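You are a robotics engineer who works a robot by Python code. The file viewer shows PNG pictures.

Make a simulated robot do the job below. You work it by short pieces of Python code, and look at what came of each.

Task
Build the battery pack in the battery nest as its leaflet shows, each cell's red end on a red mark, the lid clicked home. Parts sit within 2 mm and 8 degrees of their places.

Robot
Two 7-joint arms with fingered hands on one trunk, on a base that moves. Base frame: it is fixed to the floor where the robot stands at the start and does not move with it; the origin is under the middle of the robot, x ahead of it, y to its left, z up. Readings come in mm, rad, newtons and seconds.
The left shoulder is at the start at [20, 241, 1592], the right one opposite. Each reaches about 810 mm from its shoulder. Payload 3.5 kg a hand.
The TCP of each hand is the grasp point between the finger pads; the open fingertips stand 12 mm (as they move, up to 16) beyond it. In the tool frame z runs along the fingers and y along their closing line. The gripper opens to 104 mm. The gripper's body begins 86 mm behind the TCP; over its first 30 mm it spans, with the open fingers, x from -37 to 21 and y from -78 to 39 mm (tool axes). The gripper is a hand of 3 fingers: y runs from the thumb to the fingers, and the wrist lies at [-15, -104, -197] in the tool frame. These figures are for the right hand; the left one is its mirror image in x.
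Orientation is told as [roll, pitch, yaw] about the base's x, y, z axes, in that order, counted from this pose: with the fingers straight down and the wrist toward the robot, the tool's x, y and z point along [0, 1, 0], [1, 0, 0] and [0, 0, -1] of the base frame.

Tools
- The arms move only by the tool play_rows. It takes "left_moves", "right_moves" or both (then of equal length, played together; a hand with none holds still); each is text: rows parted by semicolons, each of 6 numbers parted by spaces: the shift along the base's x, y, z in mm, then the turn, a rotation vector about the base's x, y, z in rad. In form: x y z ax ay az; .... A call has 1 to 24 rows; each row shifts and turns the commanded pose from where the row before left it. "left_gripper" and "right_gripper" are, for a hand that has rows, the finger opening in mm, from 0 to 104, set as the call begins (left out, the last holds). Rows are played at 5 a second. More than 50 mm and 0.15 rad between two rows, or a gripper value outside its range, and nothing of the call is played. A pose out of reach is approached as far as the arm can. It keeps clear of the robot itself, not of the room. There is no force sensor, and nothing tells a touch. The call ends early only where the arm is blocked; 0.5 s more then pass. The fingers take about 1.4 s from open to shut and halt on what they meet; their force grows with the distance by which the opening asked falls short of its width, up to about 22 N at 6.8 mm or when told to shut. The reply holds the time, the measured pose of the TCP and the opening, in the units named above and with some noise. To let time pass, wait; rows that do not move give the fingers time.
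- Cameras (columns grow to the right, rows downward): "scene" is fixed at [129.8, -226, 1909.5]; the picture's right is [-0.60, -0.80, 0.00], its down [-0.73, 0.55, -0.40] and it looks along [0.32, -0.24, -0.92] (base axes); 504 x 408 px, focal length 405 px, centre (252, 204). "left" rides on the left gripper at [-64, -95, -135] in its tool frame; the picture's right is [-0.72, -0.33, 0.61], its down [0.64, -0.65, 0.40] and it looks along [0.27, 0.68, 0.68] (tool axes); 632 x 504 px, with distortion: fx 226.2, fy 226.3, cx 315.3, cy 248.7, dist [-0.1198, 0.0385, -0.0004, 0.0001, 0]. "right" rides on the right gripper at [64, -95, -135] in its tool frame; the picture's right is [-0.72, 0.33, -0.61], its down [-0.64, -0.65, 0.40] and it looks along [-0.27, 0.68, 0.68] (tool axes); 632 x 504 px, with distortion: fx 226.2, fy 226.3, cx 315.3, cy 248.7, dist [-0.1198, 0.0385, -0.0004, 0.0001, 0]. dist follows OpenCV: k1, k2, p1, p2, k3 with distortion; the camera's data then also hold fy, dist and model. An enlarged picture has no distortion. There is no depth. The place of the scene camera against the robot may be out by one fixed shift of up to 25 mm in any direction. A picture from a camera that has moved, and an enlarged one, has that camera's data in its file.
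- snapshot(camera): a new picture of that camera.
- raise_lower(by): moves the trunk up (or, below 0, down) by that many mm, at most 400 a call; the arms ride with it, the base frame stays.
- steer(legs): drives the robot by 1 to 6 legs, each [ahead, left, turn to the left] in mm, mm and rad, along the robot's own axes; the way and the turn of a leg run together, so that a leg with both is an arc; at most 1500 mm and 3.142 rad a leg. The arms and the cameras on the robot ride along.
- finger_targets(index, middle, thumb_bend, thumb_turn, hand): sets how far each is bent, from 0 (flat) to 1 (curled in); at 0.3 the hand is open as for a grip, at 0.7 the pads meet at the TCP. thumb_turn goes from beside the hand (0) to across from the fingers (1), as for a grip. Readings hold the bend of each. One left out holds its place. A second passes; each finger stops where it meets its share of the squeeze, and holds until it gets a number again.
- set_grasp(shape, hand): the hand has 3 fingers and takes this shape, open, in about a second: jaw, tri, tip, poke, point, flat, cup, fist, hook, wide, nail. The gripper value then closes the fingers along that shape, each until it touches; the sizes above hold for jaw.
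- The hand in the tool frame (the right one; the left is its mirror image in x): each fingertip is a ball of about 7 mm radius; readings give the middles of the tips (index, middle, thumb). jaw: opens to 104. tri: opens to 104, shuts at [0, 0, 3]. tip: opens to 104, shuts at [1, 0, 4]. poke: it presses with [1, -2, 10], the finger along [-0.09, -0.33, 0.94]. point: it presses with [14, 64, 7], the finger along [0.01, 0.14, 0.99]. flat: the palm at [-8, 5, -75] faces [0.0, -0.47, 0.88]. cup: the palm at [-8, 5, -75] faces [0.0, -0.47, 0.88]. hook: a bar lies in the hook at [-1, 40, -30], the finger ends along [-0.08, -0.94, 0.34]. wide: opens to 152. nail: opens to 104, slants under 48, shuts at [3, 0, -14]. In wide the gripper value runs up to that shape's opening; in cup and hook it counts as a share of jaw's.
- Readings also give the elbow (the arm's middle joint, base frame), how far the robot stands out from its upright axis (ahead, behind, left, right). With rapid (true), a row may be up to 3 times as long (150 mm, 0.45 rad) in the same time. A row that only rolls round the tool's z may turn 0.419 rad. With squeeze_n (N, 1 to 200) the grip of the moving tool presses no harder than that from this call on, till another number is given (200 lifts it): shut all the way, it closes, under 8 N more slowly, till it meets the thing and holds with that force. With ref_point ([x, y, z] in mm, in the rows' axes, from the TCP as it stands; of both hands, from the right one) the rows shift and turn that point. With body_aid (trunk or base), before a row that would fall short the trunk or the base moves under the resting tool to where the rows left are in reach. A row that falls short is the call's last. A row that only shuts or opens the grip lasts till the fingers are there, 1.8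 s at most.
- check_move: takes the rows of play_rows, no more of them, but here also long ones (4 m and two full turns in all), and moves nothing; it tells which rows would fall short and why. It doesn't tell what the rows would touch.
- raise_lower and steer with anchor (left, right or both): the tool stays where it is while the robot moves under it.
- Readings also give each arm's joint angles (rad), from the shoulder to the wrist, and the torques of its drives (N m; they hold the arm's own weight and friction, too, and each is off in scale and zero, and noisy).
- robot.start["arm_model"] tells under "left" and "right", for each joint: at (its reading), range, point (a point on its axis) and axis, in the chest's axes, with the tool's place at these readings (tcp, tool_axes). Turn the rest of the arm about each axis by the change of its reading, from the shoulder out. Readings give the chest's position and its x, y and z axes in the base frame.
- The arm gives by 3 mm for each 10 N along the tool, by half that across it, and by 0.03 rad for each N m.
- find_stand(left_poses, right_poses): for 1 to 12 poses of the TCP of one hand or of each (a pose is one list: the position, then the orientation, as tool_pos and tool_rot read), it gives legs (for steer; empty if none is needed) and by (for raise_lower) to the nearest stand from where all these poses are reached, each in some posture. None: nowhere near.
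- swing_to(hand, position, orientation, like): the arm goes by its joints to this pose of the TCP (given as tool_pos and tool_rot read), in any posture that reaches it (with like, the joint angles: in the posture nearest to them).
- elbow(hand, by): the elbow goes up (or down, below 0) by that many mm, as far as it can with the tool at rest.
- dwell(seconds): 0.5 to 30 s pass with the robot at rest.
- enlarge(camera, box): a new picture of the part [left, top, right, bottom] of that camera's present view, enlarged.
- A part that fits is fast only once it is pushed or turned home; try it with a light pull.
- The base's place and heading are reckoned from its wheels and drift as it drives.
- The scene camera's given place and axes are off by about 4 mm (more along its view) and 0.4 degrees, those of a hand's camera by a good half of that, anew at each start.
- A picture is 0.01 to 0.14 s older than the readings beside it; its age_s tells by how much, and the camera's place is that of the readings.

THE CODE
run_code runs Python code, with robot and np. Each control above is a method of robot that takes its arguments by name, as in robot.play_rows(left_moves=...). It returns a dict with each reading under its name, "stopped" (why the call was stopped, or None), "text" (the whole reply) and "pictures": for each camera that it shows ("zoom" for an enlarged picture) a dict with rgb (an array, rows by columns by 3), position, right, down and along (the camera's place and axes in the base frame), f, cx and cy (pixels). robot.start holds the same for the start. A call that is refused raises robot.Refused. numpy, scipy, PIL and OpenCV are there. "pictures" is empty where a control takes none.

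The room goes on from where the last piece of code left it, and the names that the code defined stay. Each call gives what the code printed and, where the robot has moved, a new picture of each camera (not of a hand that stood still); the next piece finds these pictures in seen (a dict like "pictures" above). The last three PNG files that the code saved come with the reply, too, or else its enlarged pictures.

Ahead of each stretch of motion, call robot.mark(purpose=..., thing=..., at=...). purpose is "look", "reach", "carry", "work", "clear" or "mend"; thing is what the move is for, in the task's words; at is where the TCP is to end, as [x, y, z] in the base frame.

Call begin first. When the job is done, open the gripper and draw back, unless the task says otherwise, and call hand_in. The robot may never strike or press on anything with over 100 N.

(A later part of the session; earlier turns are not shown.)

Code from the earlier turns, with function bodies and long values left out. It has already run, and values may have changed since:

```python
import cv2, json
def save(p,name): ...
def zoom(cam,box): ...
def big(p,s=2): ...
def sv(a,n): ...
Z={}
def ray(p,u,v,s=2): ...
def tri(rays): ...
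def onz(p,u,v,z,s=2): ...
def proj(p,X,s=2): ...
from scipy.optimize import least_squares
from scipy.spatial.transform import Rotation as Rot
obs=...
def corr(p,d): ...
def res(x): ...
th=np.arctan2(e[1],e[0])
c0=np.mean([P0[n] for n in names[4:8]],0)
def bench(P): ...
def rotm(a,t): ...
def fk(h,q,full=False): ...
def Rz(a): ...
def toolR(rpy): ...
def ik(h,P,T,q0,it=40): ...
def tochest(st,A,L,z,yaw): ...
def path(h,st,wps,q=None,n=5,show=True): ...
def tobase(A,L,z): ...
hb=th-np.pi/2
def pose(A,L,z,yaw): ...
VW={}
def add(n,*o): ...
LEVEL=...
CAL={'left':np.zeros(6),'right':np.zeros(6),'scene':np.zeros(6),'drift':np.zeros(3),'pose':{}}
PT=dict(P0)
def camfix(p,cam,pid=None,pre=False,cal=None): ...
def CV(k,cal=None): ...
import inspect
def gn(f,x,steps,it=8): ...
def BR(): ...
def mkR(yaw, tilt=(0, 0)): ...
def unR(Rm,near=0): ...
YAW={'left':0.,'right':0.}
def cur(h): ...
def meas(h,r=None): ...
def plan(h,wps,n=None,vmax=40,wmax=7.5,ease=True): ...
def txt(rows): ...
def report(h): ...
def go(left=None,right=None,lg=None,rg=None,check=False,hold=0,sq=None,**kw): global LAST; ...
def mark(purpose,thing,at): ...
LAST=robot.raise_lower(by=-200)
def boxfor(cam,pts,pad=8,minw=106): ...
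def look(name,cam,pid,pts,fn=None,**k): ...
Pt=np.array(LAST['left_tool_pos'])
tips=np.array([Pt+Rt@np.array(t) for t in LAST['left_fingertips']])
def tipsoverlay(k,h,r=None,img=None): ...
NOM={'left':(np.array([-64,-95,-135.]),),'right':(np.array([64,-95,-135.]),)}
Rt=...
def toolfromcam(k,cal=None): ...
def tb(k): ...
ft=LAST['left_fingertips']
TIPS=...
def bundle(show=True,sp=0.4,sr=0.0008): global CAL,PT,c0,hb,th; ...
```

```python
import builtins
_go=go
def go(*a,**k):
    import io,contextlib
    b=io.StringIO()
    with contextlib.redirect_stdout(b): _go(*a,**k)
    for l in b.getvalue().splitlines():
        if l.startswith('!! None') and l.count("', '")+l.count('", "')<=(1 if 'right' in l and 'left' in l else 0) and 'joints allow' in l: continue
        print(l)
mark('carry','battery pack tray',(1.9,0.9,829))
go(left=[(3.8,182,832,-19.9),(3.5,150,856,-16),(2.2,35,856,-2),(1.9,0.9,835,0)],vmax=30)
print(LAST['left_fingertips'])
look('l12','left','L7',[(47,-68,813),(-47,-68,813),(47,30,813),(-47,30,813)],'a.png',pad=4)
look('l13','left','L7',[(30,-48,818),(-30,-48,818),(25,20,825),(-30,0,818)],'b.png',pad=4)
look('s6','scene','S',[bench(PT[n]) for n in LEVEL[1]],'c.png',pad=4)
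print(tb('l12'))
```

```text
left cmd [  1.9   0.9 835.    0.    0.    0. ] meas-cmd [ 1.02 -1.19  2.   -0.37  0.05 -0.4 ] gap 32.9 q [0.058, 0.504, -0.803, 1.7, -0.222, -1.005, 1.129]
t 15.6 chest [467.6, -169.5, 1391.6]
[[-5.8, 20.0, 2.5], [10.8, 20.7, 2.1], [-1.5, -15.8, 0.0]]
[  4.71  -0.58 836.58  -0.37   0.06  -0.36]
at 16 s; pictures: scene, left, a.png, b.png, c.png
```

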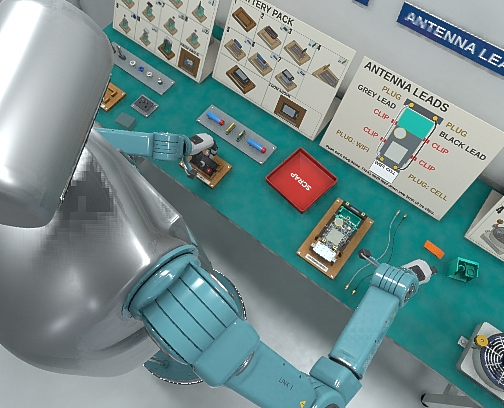

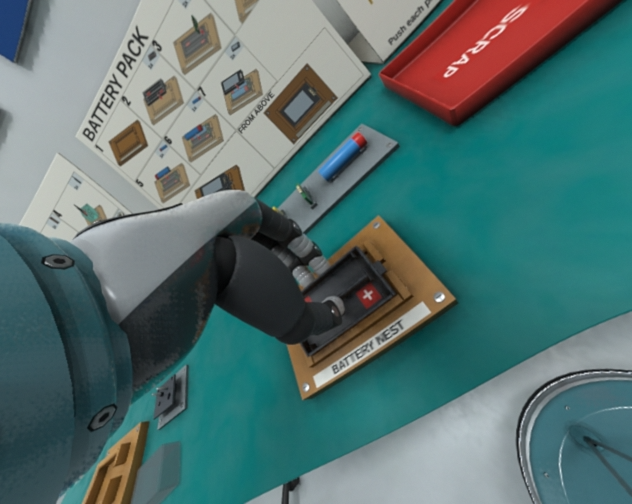

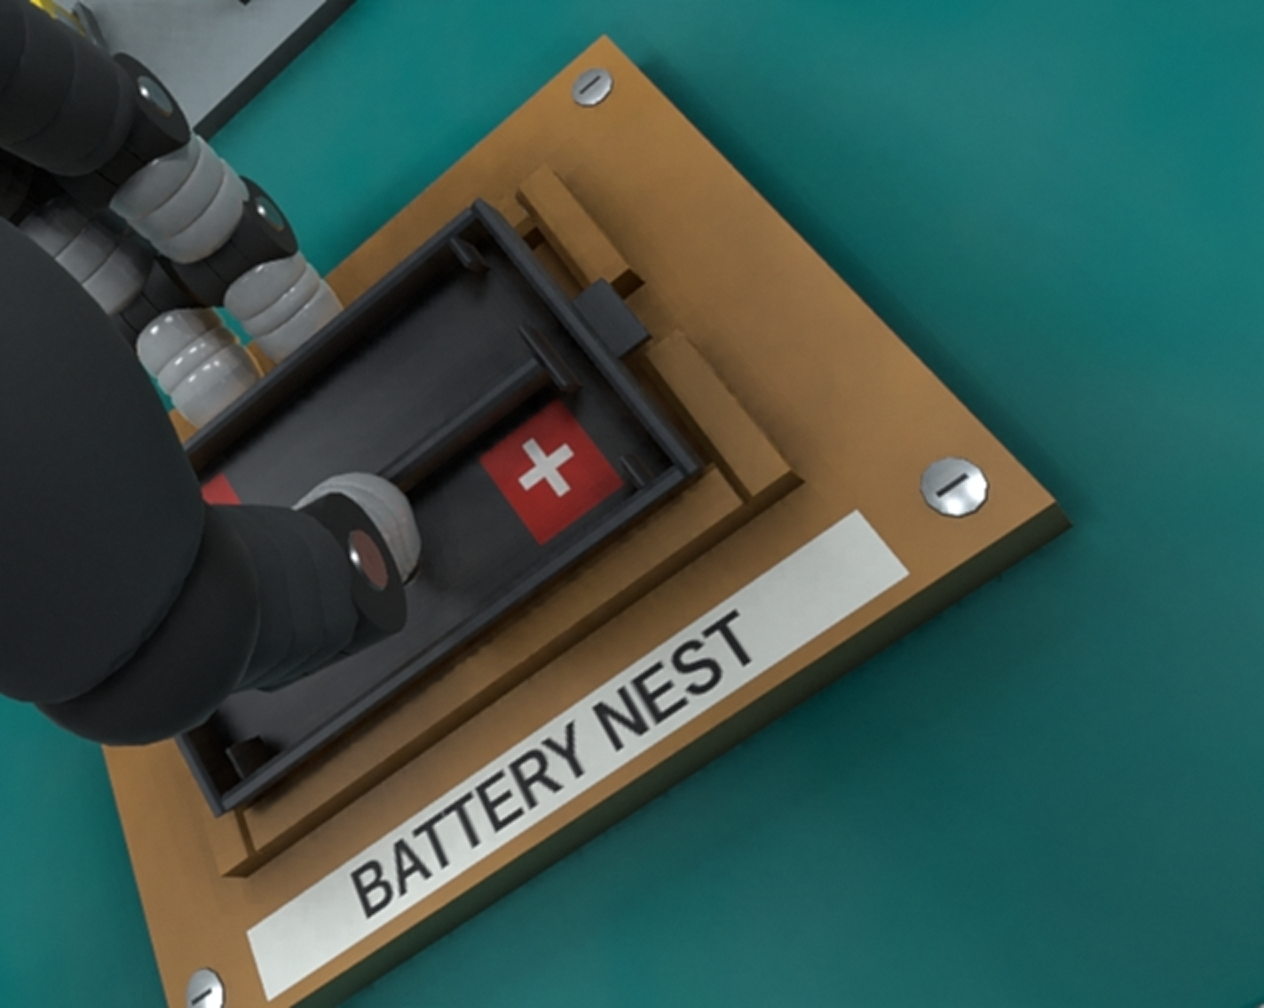

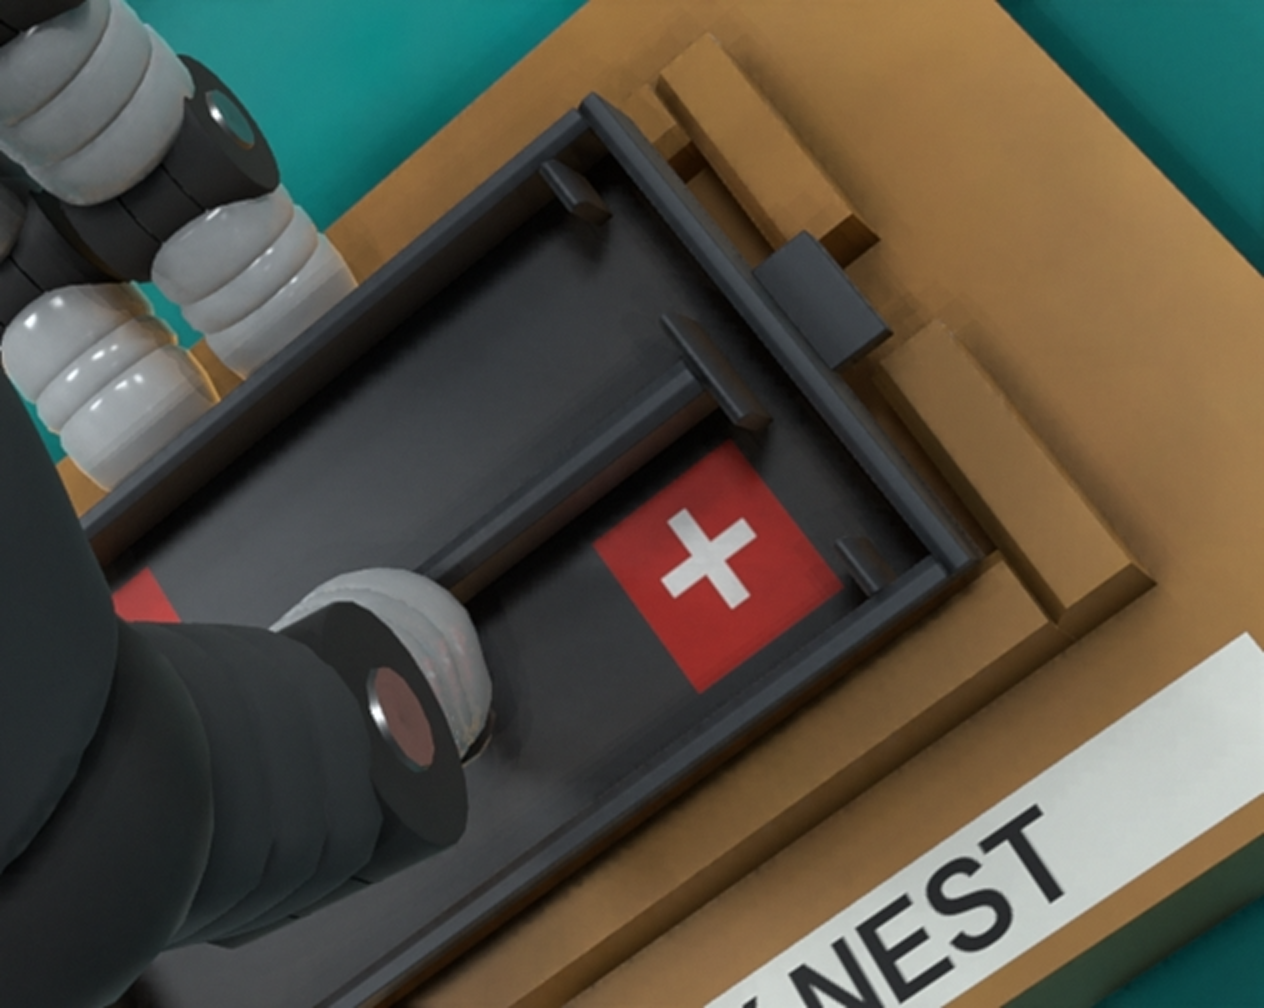

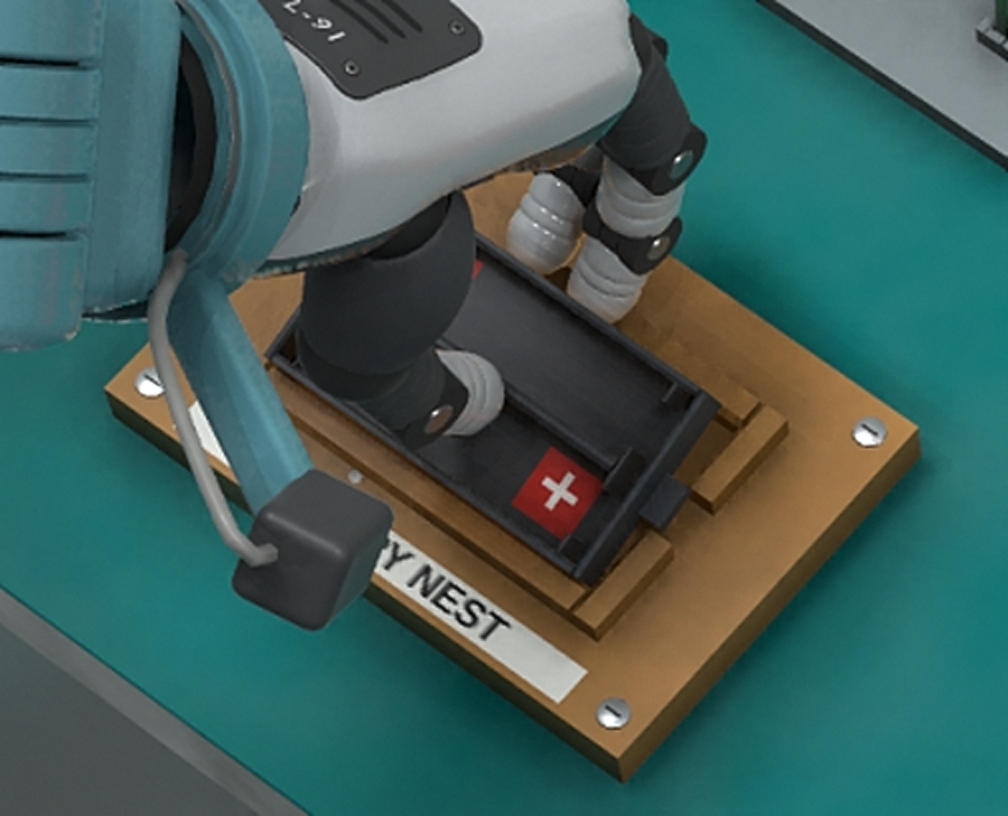

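```python
for n,u,v in [('ns_fr',592,87),('ns_nr',954,486),('nc_fr',605,33),('nc_nr',1056,501),('w_fr',546,164),('w_nr',793,470),('ns_nl',205,991)]: add(n,('l12',u,v))
for n,u,v in [('plus_n',857,672),('t_fr',770,167),('t_nr',1088,622),('tb_nr',1156,672)]: add(n,('l10',u,v))
bundle()
tc=np.mean([bench(PT[n]) for n in['t_fr','t_nr','t_fl','t_nl']],0); tc[2]=PT['tb_nr'][2]
e=bench(PT['t_fl'])-bench(PT['t_fr'])+bench(PT['t_nl'])-bench(PT['t_nr']); ty=np.arctan2(e[1],e[0])-np.pi/2
TRAY={n:Rz(-ty)@(bench(PT[n])-tc) for n in['t_fr','t_nr','t_fl','t_nl','tb_nr','plus_f','plus_n']}
for n in TRAY: print(n,TRAY[n])
def objX(x,M): 
    Rm=Rot.from_rotvec(np.radians([x[4],x[5],0])).as_matrix()@Rz(np.radians(x[3])); return np.atleast_2d(M)@Rm.T+x[:3]
def b2w(X): return np.array([tobase(*p) for p in np.atleast_2d(X)])
def fitobj(ob,x0,sig=(30,30,30,30,30,30),show=True):
    x0=np.array(x0,float); C={k:CV(k) for k,_,_,_ in ob}
    def f(x): return np.concatenate([(proj(C[k],b2w(objX(x,m)))[0]-[u,v])/1.5 for k,m,u,v in ob]+[(x-x0)/np.array(sig)])
    o=least_squares(f,x0); sd=np.sqrt(np.diag(np.linalg.inv(o.jac.T@o.jac)))
    if show: print('pose',o.x,'sd',sd,'res',(o.fun[:-6]*1.5).round(1).tolist())
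    return o.x
x=fitobj([('l12',TRAY['t_fr'],481,198),('l12',TRAY['t_nr'],698,468),('l12',TRAY['t_nl'],221,817),('l12',TRAY['plus_n'],547,467),('s6',TRAY['plus_n'],560,491),('s6',TRAY['t_nl'],266,357),('l13',TRAY['plus_n'],708,558)],[0,0,820,0,0,0])
box=lambda a,l,z0,z1: np.array([[sa*a,sl*l,z] for z in(z0,z1) for sa,sl in((1,1),(1,-1),(-1,-1),(-1,1))],float)
print(objX(x,box(22.2,39.9,0,10.9)))
P,Rt=toolfromcam('l12'); print(tb('l12'),[bench(P+Rt@np.array(t)) for t in LAST['left_fingertips']],PT['nc_fl'][2],PT['w_fl'][2])
```

```text
chi2 258.8 n 326 th 17.358824513544242 c0 [ 712.3  -479.34  812.96] sd [0.46 0.43 0.65]
left [-0.85  1.3   3.77] [ 0.66 -0.28  4.6 ] sd [0.31 0.41 0.72] [0.83 0.84 0.88]
right [ 3.95 -0.07  0.17] [0.5  1.26 0.09] sd [0.94 0.83 0.74] [1.31 1.44 1.47]
scene [10.53 -0.95  1.62] [-0.73 -2.82  4.73] sd [2.02 2.16 0.97] [1.73 1.58 1.28]
{'L0': [0.1, -0.1, 0.2, -0.4, -0.8, 0.2], 'L1': [0.1, -0.3, 0.1, -0.3, -0.3, -1.0], 'L2': [0.4, 0.4, -0.1, 0.8, -0.7, 0.2], 'L3': [-0.9, -0.9, -0.1, -0.2, 0.7, -0.2], 'L4': [1.0, -0.0, -0.1, -0.0, -0.3, -0.2], 'L5': [-0.8, 0.4, -0.6, 0.5, 0.4, -0.3], 'L7': [0.5, 0.3, 0.6, 0.1, -0.3, 1.1], 'R0': [-0.1, 0.1, -0.0, 0.3, 0.4, -0.1], 'R1': [0.2, -0.1, -0.1, -0.1, -0.5, 0.1], 'R2': [-0.2, -0.1, 0.2, -0.2, 0.4, -0.1], 'R3': [-0.2, 0.2, 0.1, 0.1, 0.4, 0.0]}
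tips [[0.1, -0.2], [-0.3, 0.4], [-0.8, 0.8], [1.0, -0.1], [-0.6, -0.4]]
r0 [('w_nr', [1.5, -3.8])]
t_fr [ 22.21 -39.83  11.  ]
t_nr [-22.21 -40.02  10.97]
t_fl [22.22 40.1  10.96]
t_nl [-22.22  39.75  10.98]
tb_nr [-22.04 -39.81   0.  ]
plus_f [11.85 24.81  1.84]
plus_n [-10.01 -23.14   1.85]
pose [ -1.46   0.02 822.65   0.47   2.75 -19.09] sd [0.26 0.21 0.44 0.24 0.73 0.96] res [-0.2, 0.1, 1.2, -1.1, -1.1, -1.6, -1.7, 0.4, -1.1, 1.0, 1.1, 2.9, -0.5, 0.9]
[[ 18.89  39.88 831.69]
 [ 20.14 -39.83 828.15]
 [-21.81 -39.85 813.61]
 [-23.07  39.86 817.16]
 [ 15.32  39.36 841.98]
 [ 16.58 -40.35 838.43]
 [-25.38 -40.36 823.9 ]
 [-26.63  39.35 827.45]]
[  3.98  -0.03 837.17  -0.23   0.08  -0.36] [array([ 23.97,  -5.91, 834.79]), array([ 24.73,  10.69, 835.21]), array([-11.83,  -1.47, 837.07])] 812.8785231328382 818.2036386953168
at 16 s; pictures: none, as the robot has not moved
```

```python
mark('carry','battery pack tray',(6,0.9,830))
go(left=[(6.0,0.9,830.0,0,0,9.5)],wmax=3,vmax=3)
look('l14','left','L8',[(47,-68,813),(-47,-68,813),(47,30,813),(-47,30,813)],'a.png',pad=4)
look('s7','scene','S',[bench(PT[n]) for n in LEVEL[1]],'b.png',pad=4)
print(LAST['left_fingertips'])
```

```text
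left cmd [  6.    0.9 830.    0.   -0.    9.5] meas-cmd [ 2.63 -0.98  2.   -0.04 -0.33 -0.45] gap 24.7 q [0.161, 0.494, -0.798, 1.635, 0.038, -1.082, 0.995]
t 17.1 chest [467.2, -169.2, 1391.5]
[[-4.4, 18.5, 3.4], [10.7, 19.3, 3.4], [0.5, -16.4, 1.2]]
at 17 s; pictures: scene, left, a.png, b.png
```

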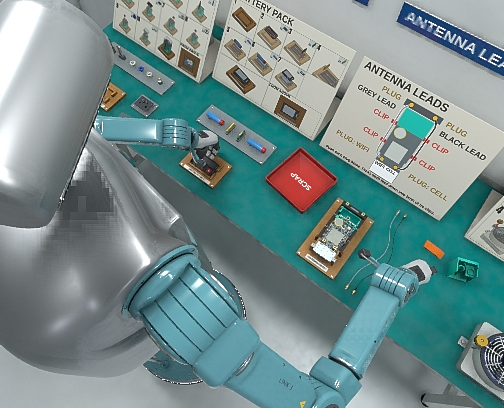

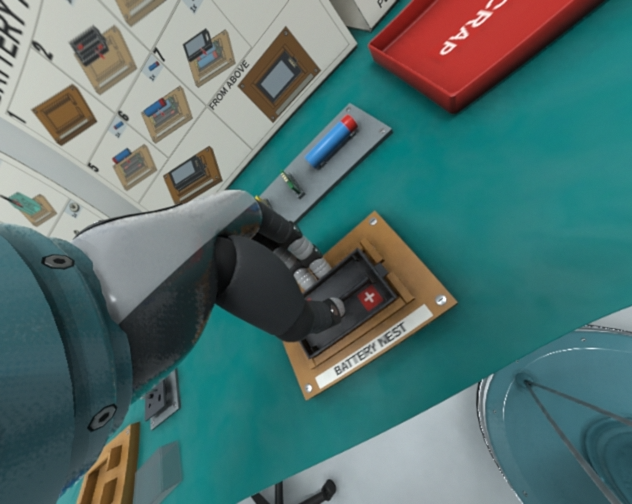

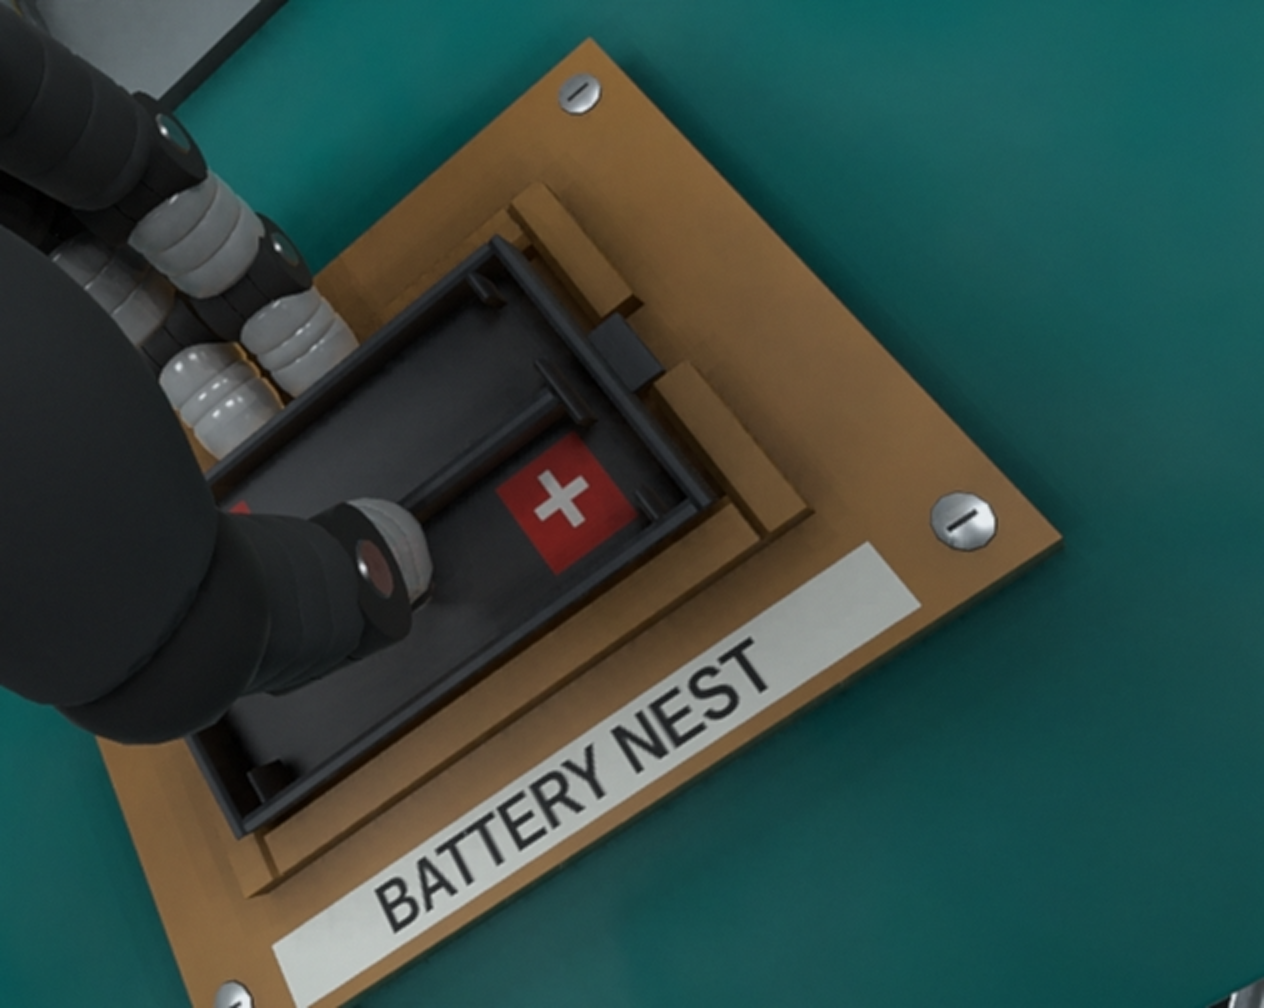

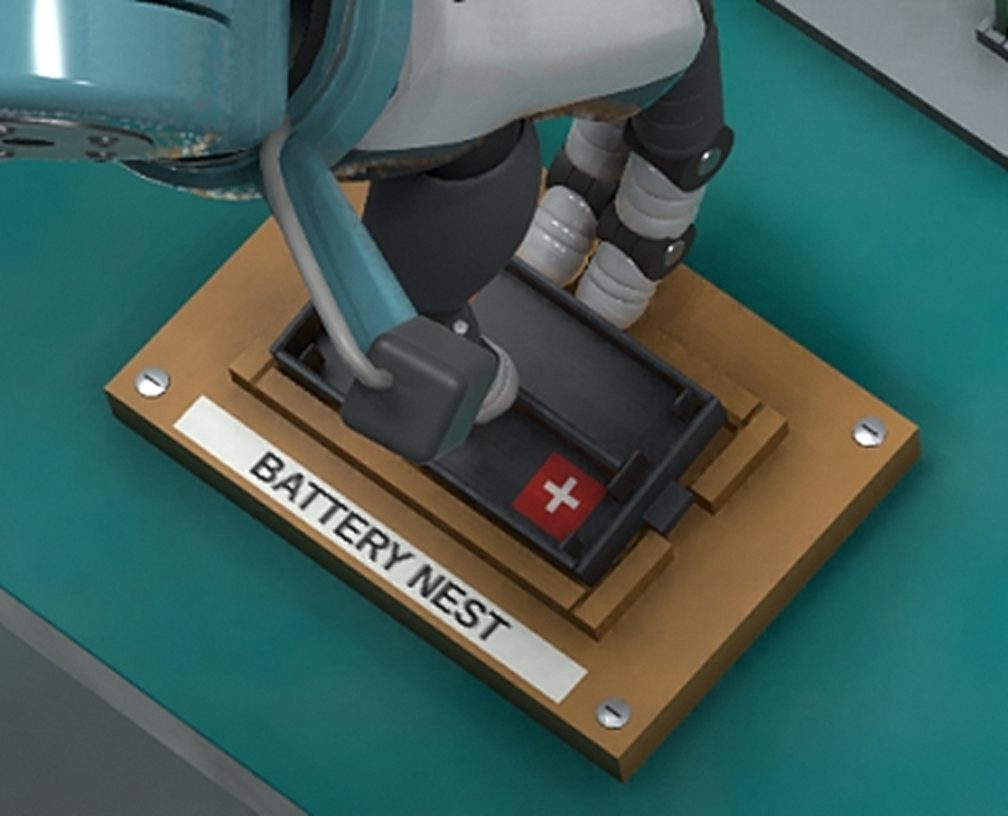

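```python
mark('clear','battery pack tray',(12,0,872))
go(left=[(6.0,0.9,831.0,0,0,9.5)],lg=40,hold=1,sq=10)
go(left=[(7.0,0.9,845,0,0,8),(14,0,874,-22,0,0)],vmax=25,lg=40)
print(LAST['left_fingertips'])
look('l15','left','L9',[bench(PT[n]) for n in LEVEL[1]],'a.png',pad=4)
look('s8','scene','S',[bench(PT[n]) for n in LEVEL[1]],'b.png',pad=4)
look('l16','left','L9',box(23,41,813,824),'c.png',pad=4)
```

```text
left cmd [  6.    0.9 831.    0.   -0.    9.5] meas-cmd [-0.1  -0.65  1.8  -0.16 -0.2  -0.16] gap 34.1 q [0.159, 0.494, -0.799, 1.641, 0.038, -1.089, 0.997]
t 18.0 chest [467.6, -169.0, 1392.0]
left cmd [ 14.  -0. 874. -22.   0.   0.] meas-cmd [-1.18  0.6   0.9  -0.41  0.13  0.32] gap 40.9 q [0.175, 0.696, -0.869, 1.813, 0.127, -0.859, 0.757]
t 19.7 chest [468.3, -168.4, 1392.4]
[[-5.1, 27.1, 3.6], [10.8, 28.2, 3.7], [0.1, -29.0, 1.5]]
at 20 s; pictures: scene, left, a.png, b.png, c.png
```

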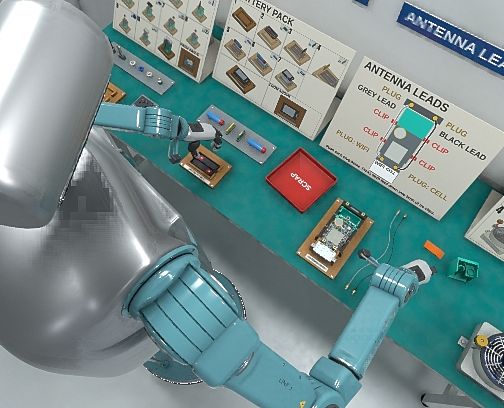

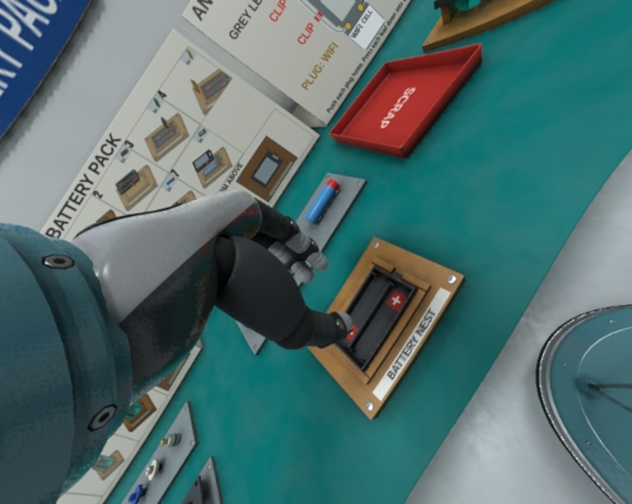

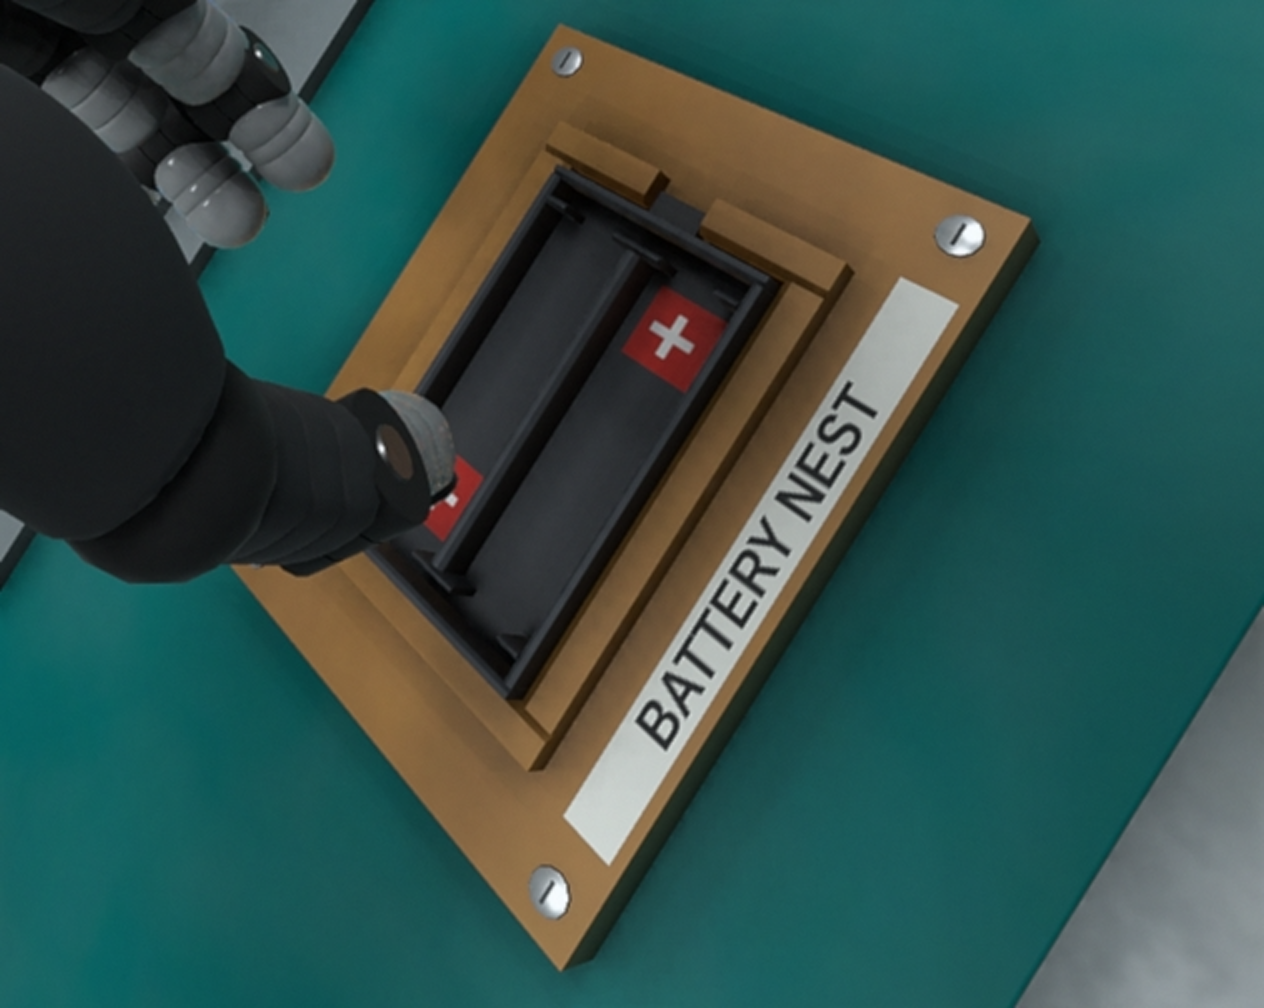

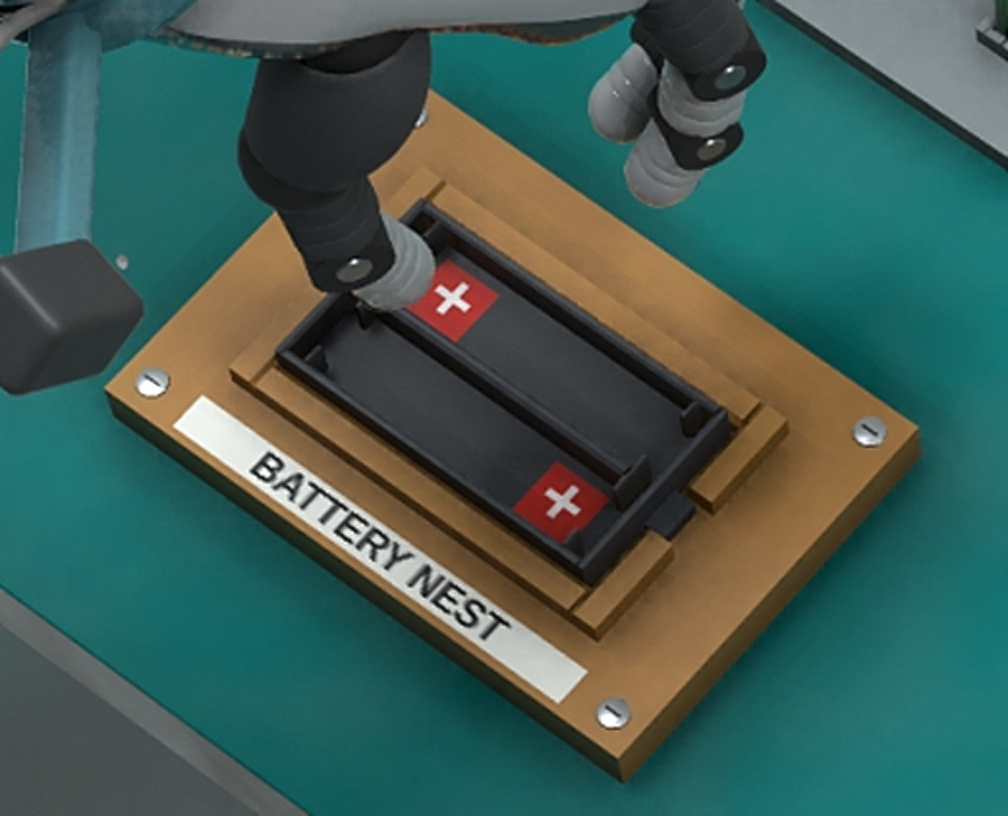

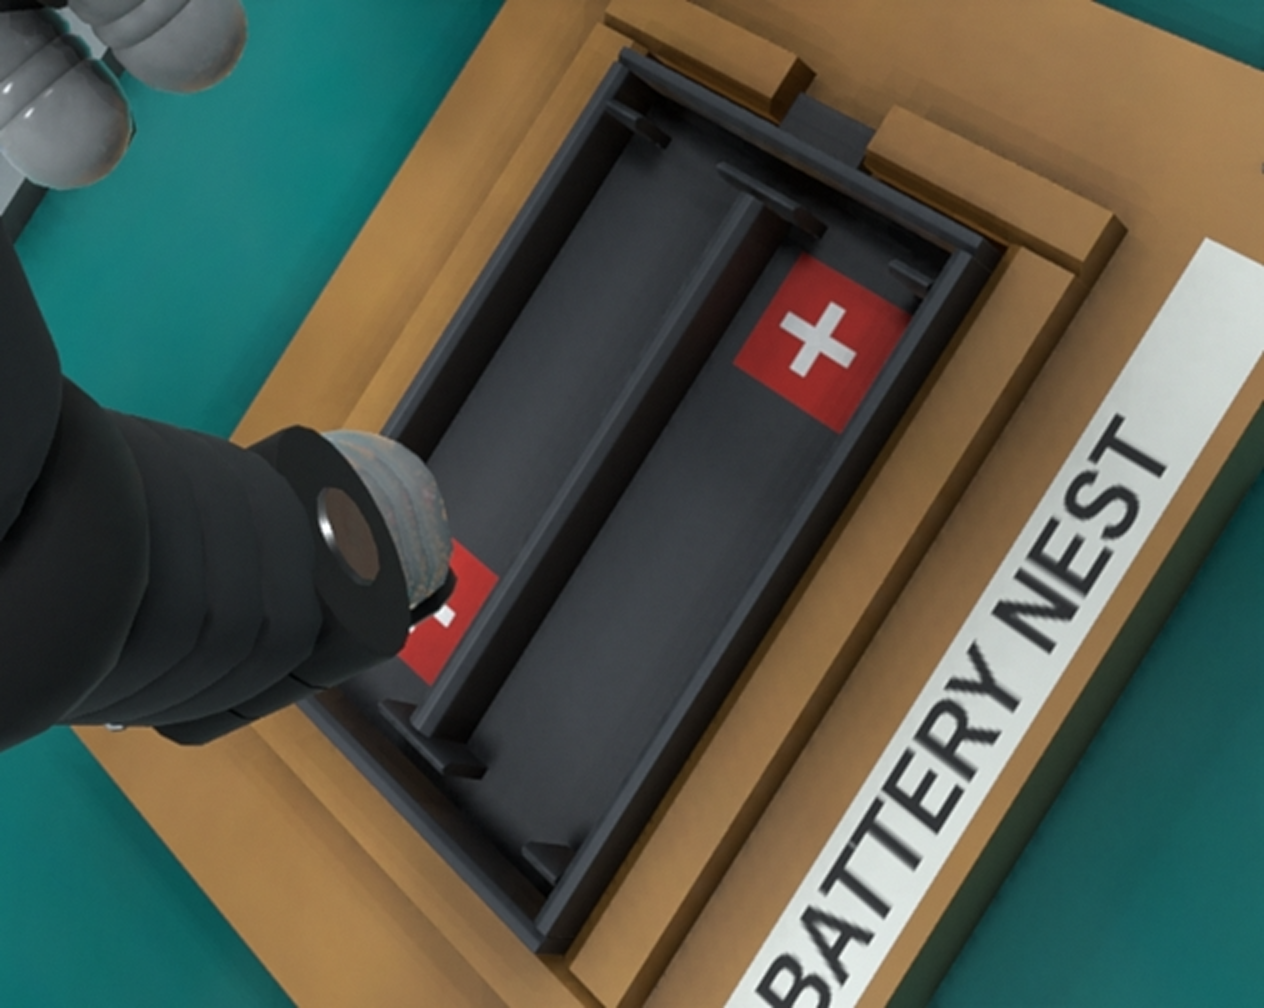

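```python
for n,u,v in [('ns_fr',567,62),('ns_nr',959,235),('ns_nl',549,891),('nc_fr',559,24),('nc_nr',1031,218),('nc_nl',562,971),('w_fr',562,121),('w_nr',846,260),('w_nl',532,772)]: add(n,('l15',u,v))
for n,u,v in [('ns_fr',580,93),('ns_nr',964,521),('nc_fr',590,36),('nc_nr',1063,536),('w_fr',541,181),('w_nr',808,508)]: add(n,('l14',u,v))
bundle(show=False)
XT=fitobj([('l15',TRAY['plus_n'],671,337),('l16',TRAY['plus_n'],817,339),('l16',TRAY['t_fr'],626,48),('l16',TRAY['t_nr'],986,241),('l16',TRAY['t_nl'],540,955),('s8',TRAY['plus_f'],451,297),('s8',TRAY['plus_n'],561,502),('s8',TRAY['t_fl'],423,199),('s8',TRAY['t_nl'],274,353),('s8',TRAY['t_fr'],727,411),('s8',TRAY['t_nr'],582,567)],[0,0,813,0,0,0])
print(PT['nc_fl'][2])
def gam(a,g=0.55,mx=140): return (np.clip(a/mx,0,1)**g*255).astype(np.uint8)
def crop(k,x0,y0,x1,y1,s=3,img=None):
    a=big(Z[k]) if img is None else img
    return cv2.resize(a[y0:y1,x0:x1],None,fx=s,fy=s,interpolation=cv2.INTER_CUBIC)
sv(gam(crop('l16',590,20,1030,340),1,110),'a.png'); sv(gam(crop('l16',280,660,640,980),1,110),'b.png'); sv(gam(crop('l10',680,140,1180,720,2),1,120),'c.png')
```

```text
pose [ -1.24   0.31 814.37  -0.01   0.08  -0.52] sd [0.15 0.09 0.26 0.15 0.35 0.4 ] res [0.2, 2.0, -0.0, 3.8, -2.0, -1.1, -0.5, -2.1, 0.5, -6.1, -2.0, 0.8, -1.6, -0.5, -3.4, 0.7, 1.9, 0.1, -4.2, 0.8, -2.3, 2.6]
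813.0353024873183
at 20 s; pictures: a.png, b.png, c.png
```

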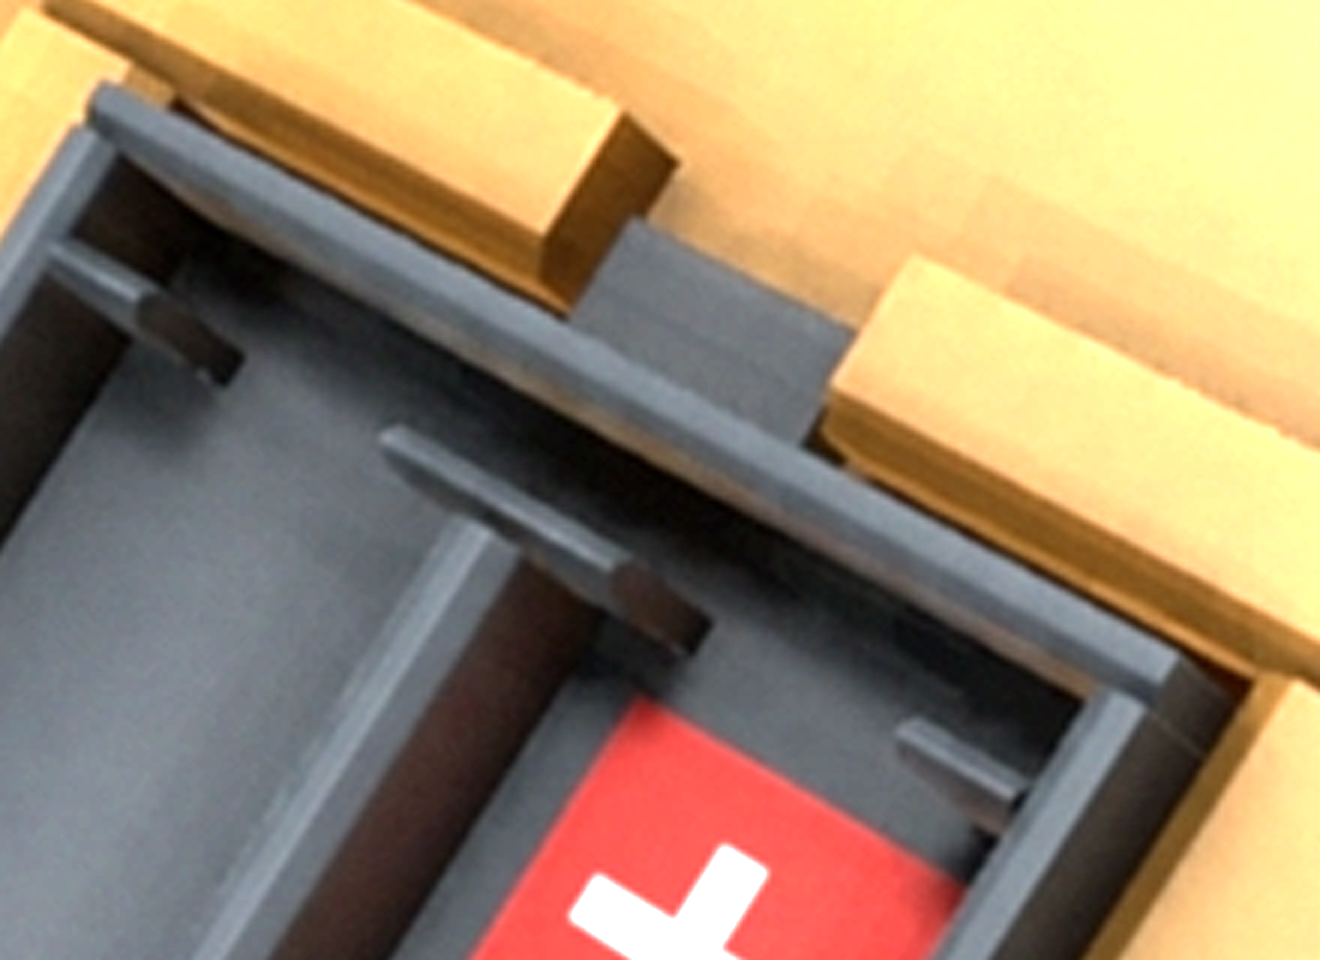

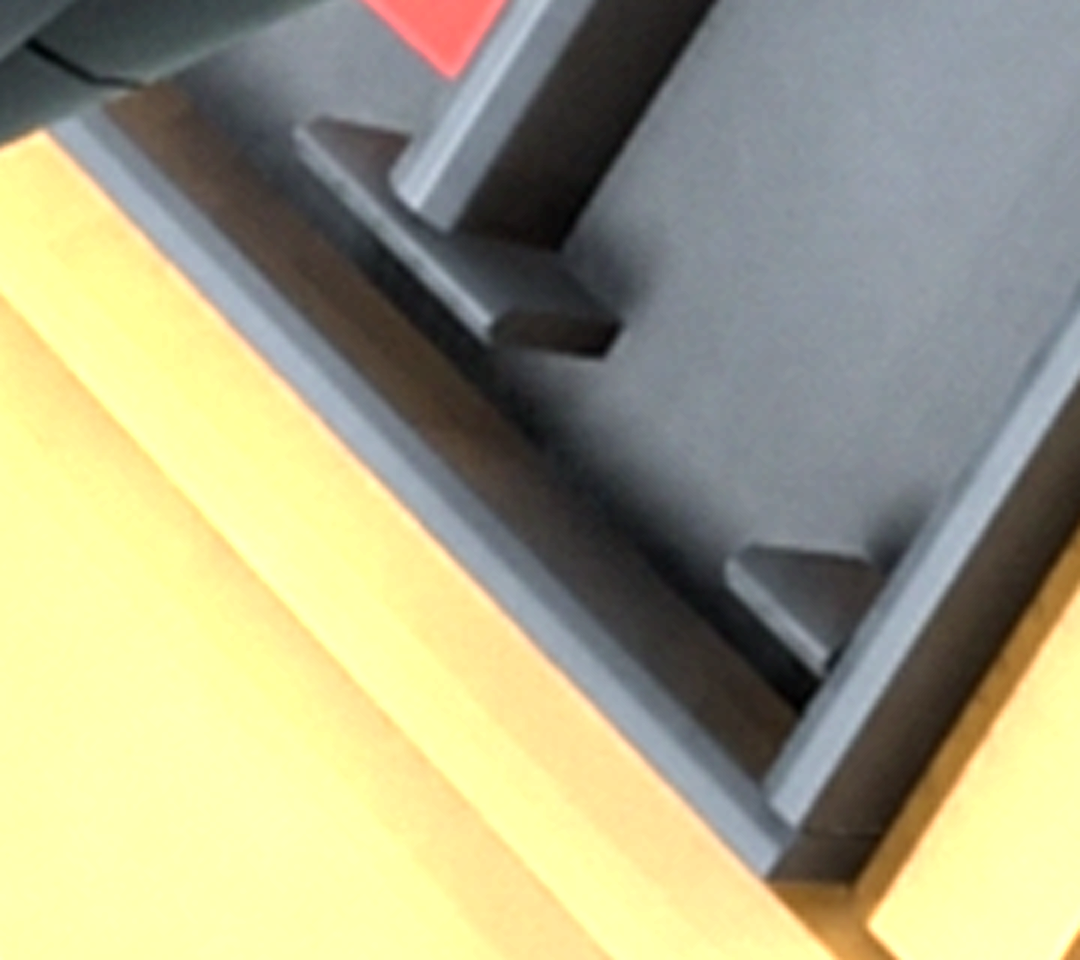

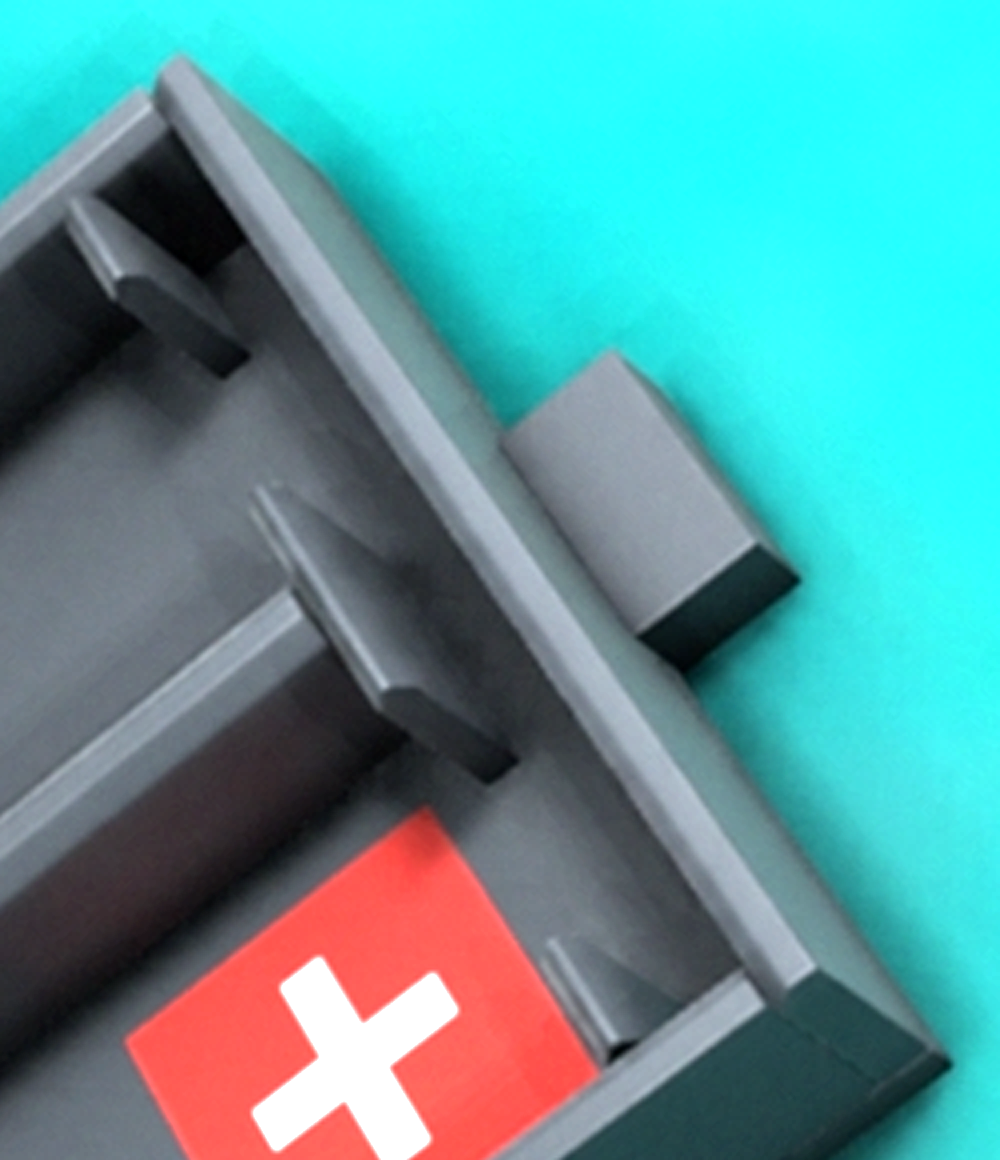

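```python
tc=np.mean([bench(PT[n]) for n in['t_fr','t_nr','t_fl','t_nl']],0); tc[2]=PT['tb_nr'][2]
e=bench(PT['t_fl'])-bench(PT['t_fr'])+bench(PT['t_nl'])-bench(PT['t_nr']); ty=np.arctan2(e[1],e[0])-np.pi/2
def intray0(k,u,v,z): return Rz(-ty)@(bench(onz(CV(k),u,v,tc[2]+z))-tc)
c=lambda x,y:(680+x/2,140+y/2)
for nm,uv,z in [('t_fr',c(180,52),11),('t_nr',c(817,968),11),('tb_fr',c(318,162),0),('tb_nr',c(953,1066),0),('seam',c(935,1047),1.7),('crib n1',c(490,785),1.7),('crib n2',c(517,763),1.7),('crib top n',c(383,688),10),('crib top f',c(263,488),10),('div base',c(405,742),1.7),('div top',c(297,592),9),('frib1',c(225,378),1.7),('frib2',c(250,355),1.7),('frib top',c(115,283),10),('far wall base',c(205,275),1.7),('plus',(857,672),1.85),('sq1',(743,658),1.85),('sq2',(894,544),1.85),('tab top',c(755,540),4),('tab b',c(801,578),0),('tab top2',c(614,349),4)]: print(nm,intray0('l10',*uv,z))
for nm,uv,z in [('plus_f',(401,531),1.85),('plus_n',(857,434),1.85),('sq',(429,446),1.85),('sq',(335,516),1.85),('sq',(469,537),1.85),('sq',(370,609),1.85),('t_fr',(787,52),11),('t_nr',(1047,404),11),('tb_nr',(1087,438),0)]: print(nm,intray0('l7',*uv,z))
print('in nest, bench frame')
zf=PT['nc_fl'][2]
c=lambda x,y:(590+x/3,20+y/3); c2=lambda x,y:(280+x/3,660+y/3)
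for nm,uv,z in [('t_fr',c(108,84),11),('t_nr',c(1183,645),11),('t_nl',c2(768,878),11),('crib n1',c(690,655),1.7),('crib n2',c(712,622),1.7),('frib1',c(225,385),1.7),('frib2',c(245,357),1.7),('Lcrib1',c2(606,357),1.7),('Lcrib2',c2(625,325),1.7),('Lwall base',c2(800,712),1.7),('Lwall base',c2(540,452),1.7),('div base',c2(560,247),1.7),('plus',(817,339),1.85)]: print(nm,bench(onz(CV('l16'),*uv,zf+z)))
for nm,uv,z in [('plus_f',(451,297),1.85),('plus_n',(561,502),1.85),('t_fl',(423,199),11),('t_nl',(274,353),11),('t_fr',(727,411),11),('t_nr',(582,567),11),('ns_fr',(869,432),0.1),('ns_nr',(613,714),0.1),('ns_nl',(152,383),0.1)]: print(nm,bench(onz(CV('s8'),*uv,zf+z)))
```

```text
t_fr [ 22.33 -39.83  11.  ]
t_nr [-22.3  -39.87  11.  ]
tb_fr [ 22.92 -39.92   0.  ]
tb_nr [-22.13 -39.8    0.  ]
seam [-22.08 -39.95   1.7 ]
crib n1 [ -4.53 -32.52   1.7 ]
crib n2 [ -4.5  -33.75   1.7 ]
crib top n [ -4.12 -33.03  10.  ]
crib top f [  5.4 -33.3  10. ]
div base [ -1.03 -30.81   1.7 ]
div top [  1.78 -32.09   9.  ]
frib1 [ 16.46 -32.57   1.7 ]
frib2 [ 16.54 -33.86   1.7 ]
frib top [ 16.73 -32.83  10.  ]
far wall base [ 20.88 -34.12   1.7 ]
plus [-10.03 -23.18   1.85]
sq1 [ -3.56 -16.42   1.85]
sq2 [ -3.82 -30.26   1.85]
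tab top [ -4.76 -45.23   4.  ]
tab b [ -4.58 -45.22   0.  ]
tab top2 [  4.84 -45.26   4.  ]
plus_f [11.91 24.87  1.85]
plus_n [-10.   -23.03   1.85]
sq [18.1  17.69  1.85]
sq [18.59 31.7   1.85]
sq [ 6.32 17.79  1.85]
sq [ 6.75 31.92  1.85]
t_fr [ 22.   -39.97  11.  ]
t_nr [-22.29 -40.14  11.  ]
tb_nr [-22.01 -39.69   0.  ]
in nest, bench frame
t_fr [ 21.5  -39.69 824.04]
t_nr [-22.86 -40.12 824.04]
t_nl [-22.93  41.01 824.04]
crib n1 [ -5.04 -32.47 814.74]
crib n2 [ -5.08 -33.88 814.74]
frib1 [ 16.   -32.54 814.74]
frib2 [ 15.91 -33.85 814.74]
Lcrib1 [ -5.13  35.31 814.74]
Lcrib2 [ -5.1   34.   814.74]
Lwall base [-17.32  39.37 814.74]
Lwall base [ -4.94  39.43 814.74]
div base [ -1.57  33.61 814.74]
plus [-10.54 -23.18 814.89]
plus_f [ 11.54  25.61 814.89]
plus_n [-10.75 -22.64 814.89]
t_fl [ 22.04  40.71 824.04]
t_nl [-23.38  40.94 824.04]
t_fr [ 22.08 -39.48 824.04]
t_nr [-22.48 -39.28 824.04]
ns_fr [ 40.04 -60.64 813.14]
ns_nr [-40.   -60.71 813.14]
ns_nl [-40.02  61.24 813.14]
at 20 s; pictures: none, as the robot has not moved
```

```python
go(left=[(60,-10,915,-55),(110,-22,955,-90)],check=True)
st=(-378,-133,-7.2,1292)
for w in [(150,-22,824,-90),(150,22,824,-90),(0,-36,835,-90),(150,85,820,0),(10,0,835,-180)]:
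    path('left',(-360,-135,-7.2,1292),[w],q=np.array(LAST['left_joint angles']))
print(bench(LAST['chest position']))
```

```text
11 rows every row is in reach
left fingertips at the last pose, as now bent (base frame): [[697.0, -592.0, 951.0], [701.0, -608.0, 951.0], [751.0, -581.0, 952.0]]
left [150. -22. 824. -90.] err 0.0 marg 0.86 [ 0.85  0.46 -1.07  0.9   1.64 -1.05 -1.35] elbow [ -78.  184. 1116.]
left [150.  22. 824. -90.] err 0.0 marg 0.86 [ 0.83  0.53 -1.03  0.9   1.68 -1.09 -1.44] elbow [ -85.  206. 1118.]
left [  0. -36. 835. -90.] err 0.0 marg 0.77 [ 0.71  0.83 -1.32  1.74  1.39 -0.75 -0.76] elbow [-134.  285. 1128.]
left [150.  85. 820.   0.] err 0.0 marg 0.93 [ 0.37  0.67 -0.73  1.58  0.27 -0.99  0.85] elbow [-179.  259. 1069.]
left [  10.    0.  835. -180.] err 0.0 marg 0.42 [ 1.04  0.45 -1.59  1.2   1.71 -1.59 -2.29] elbow [ -54.  176. 1149.]
[-369.11 -140.33 1392.4 ]
at 20 s; pictures: scene
```

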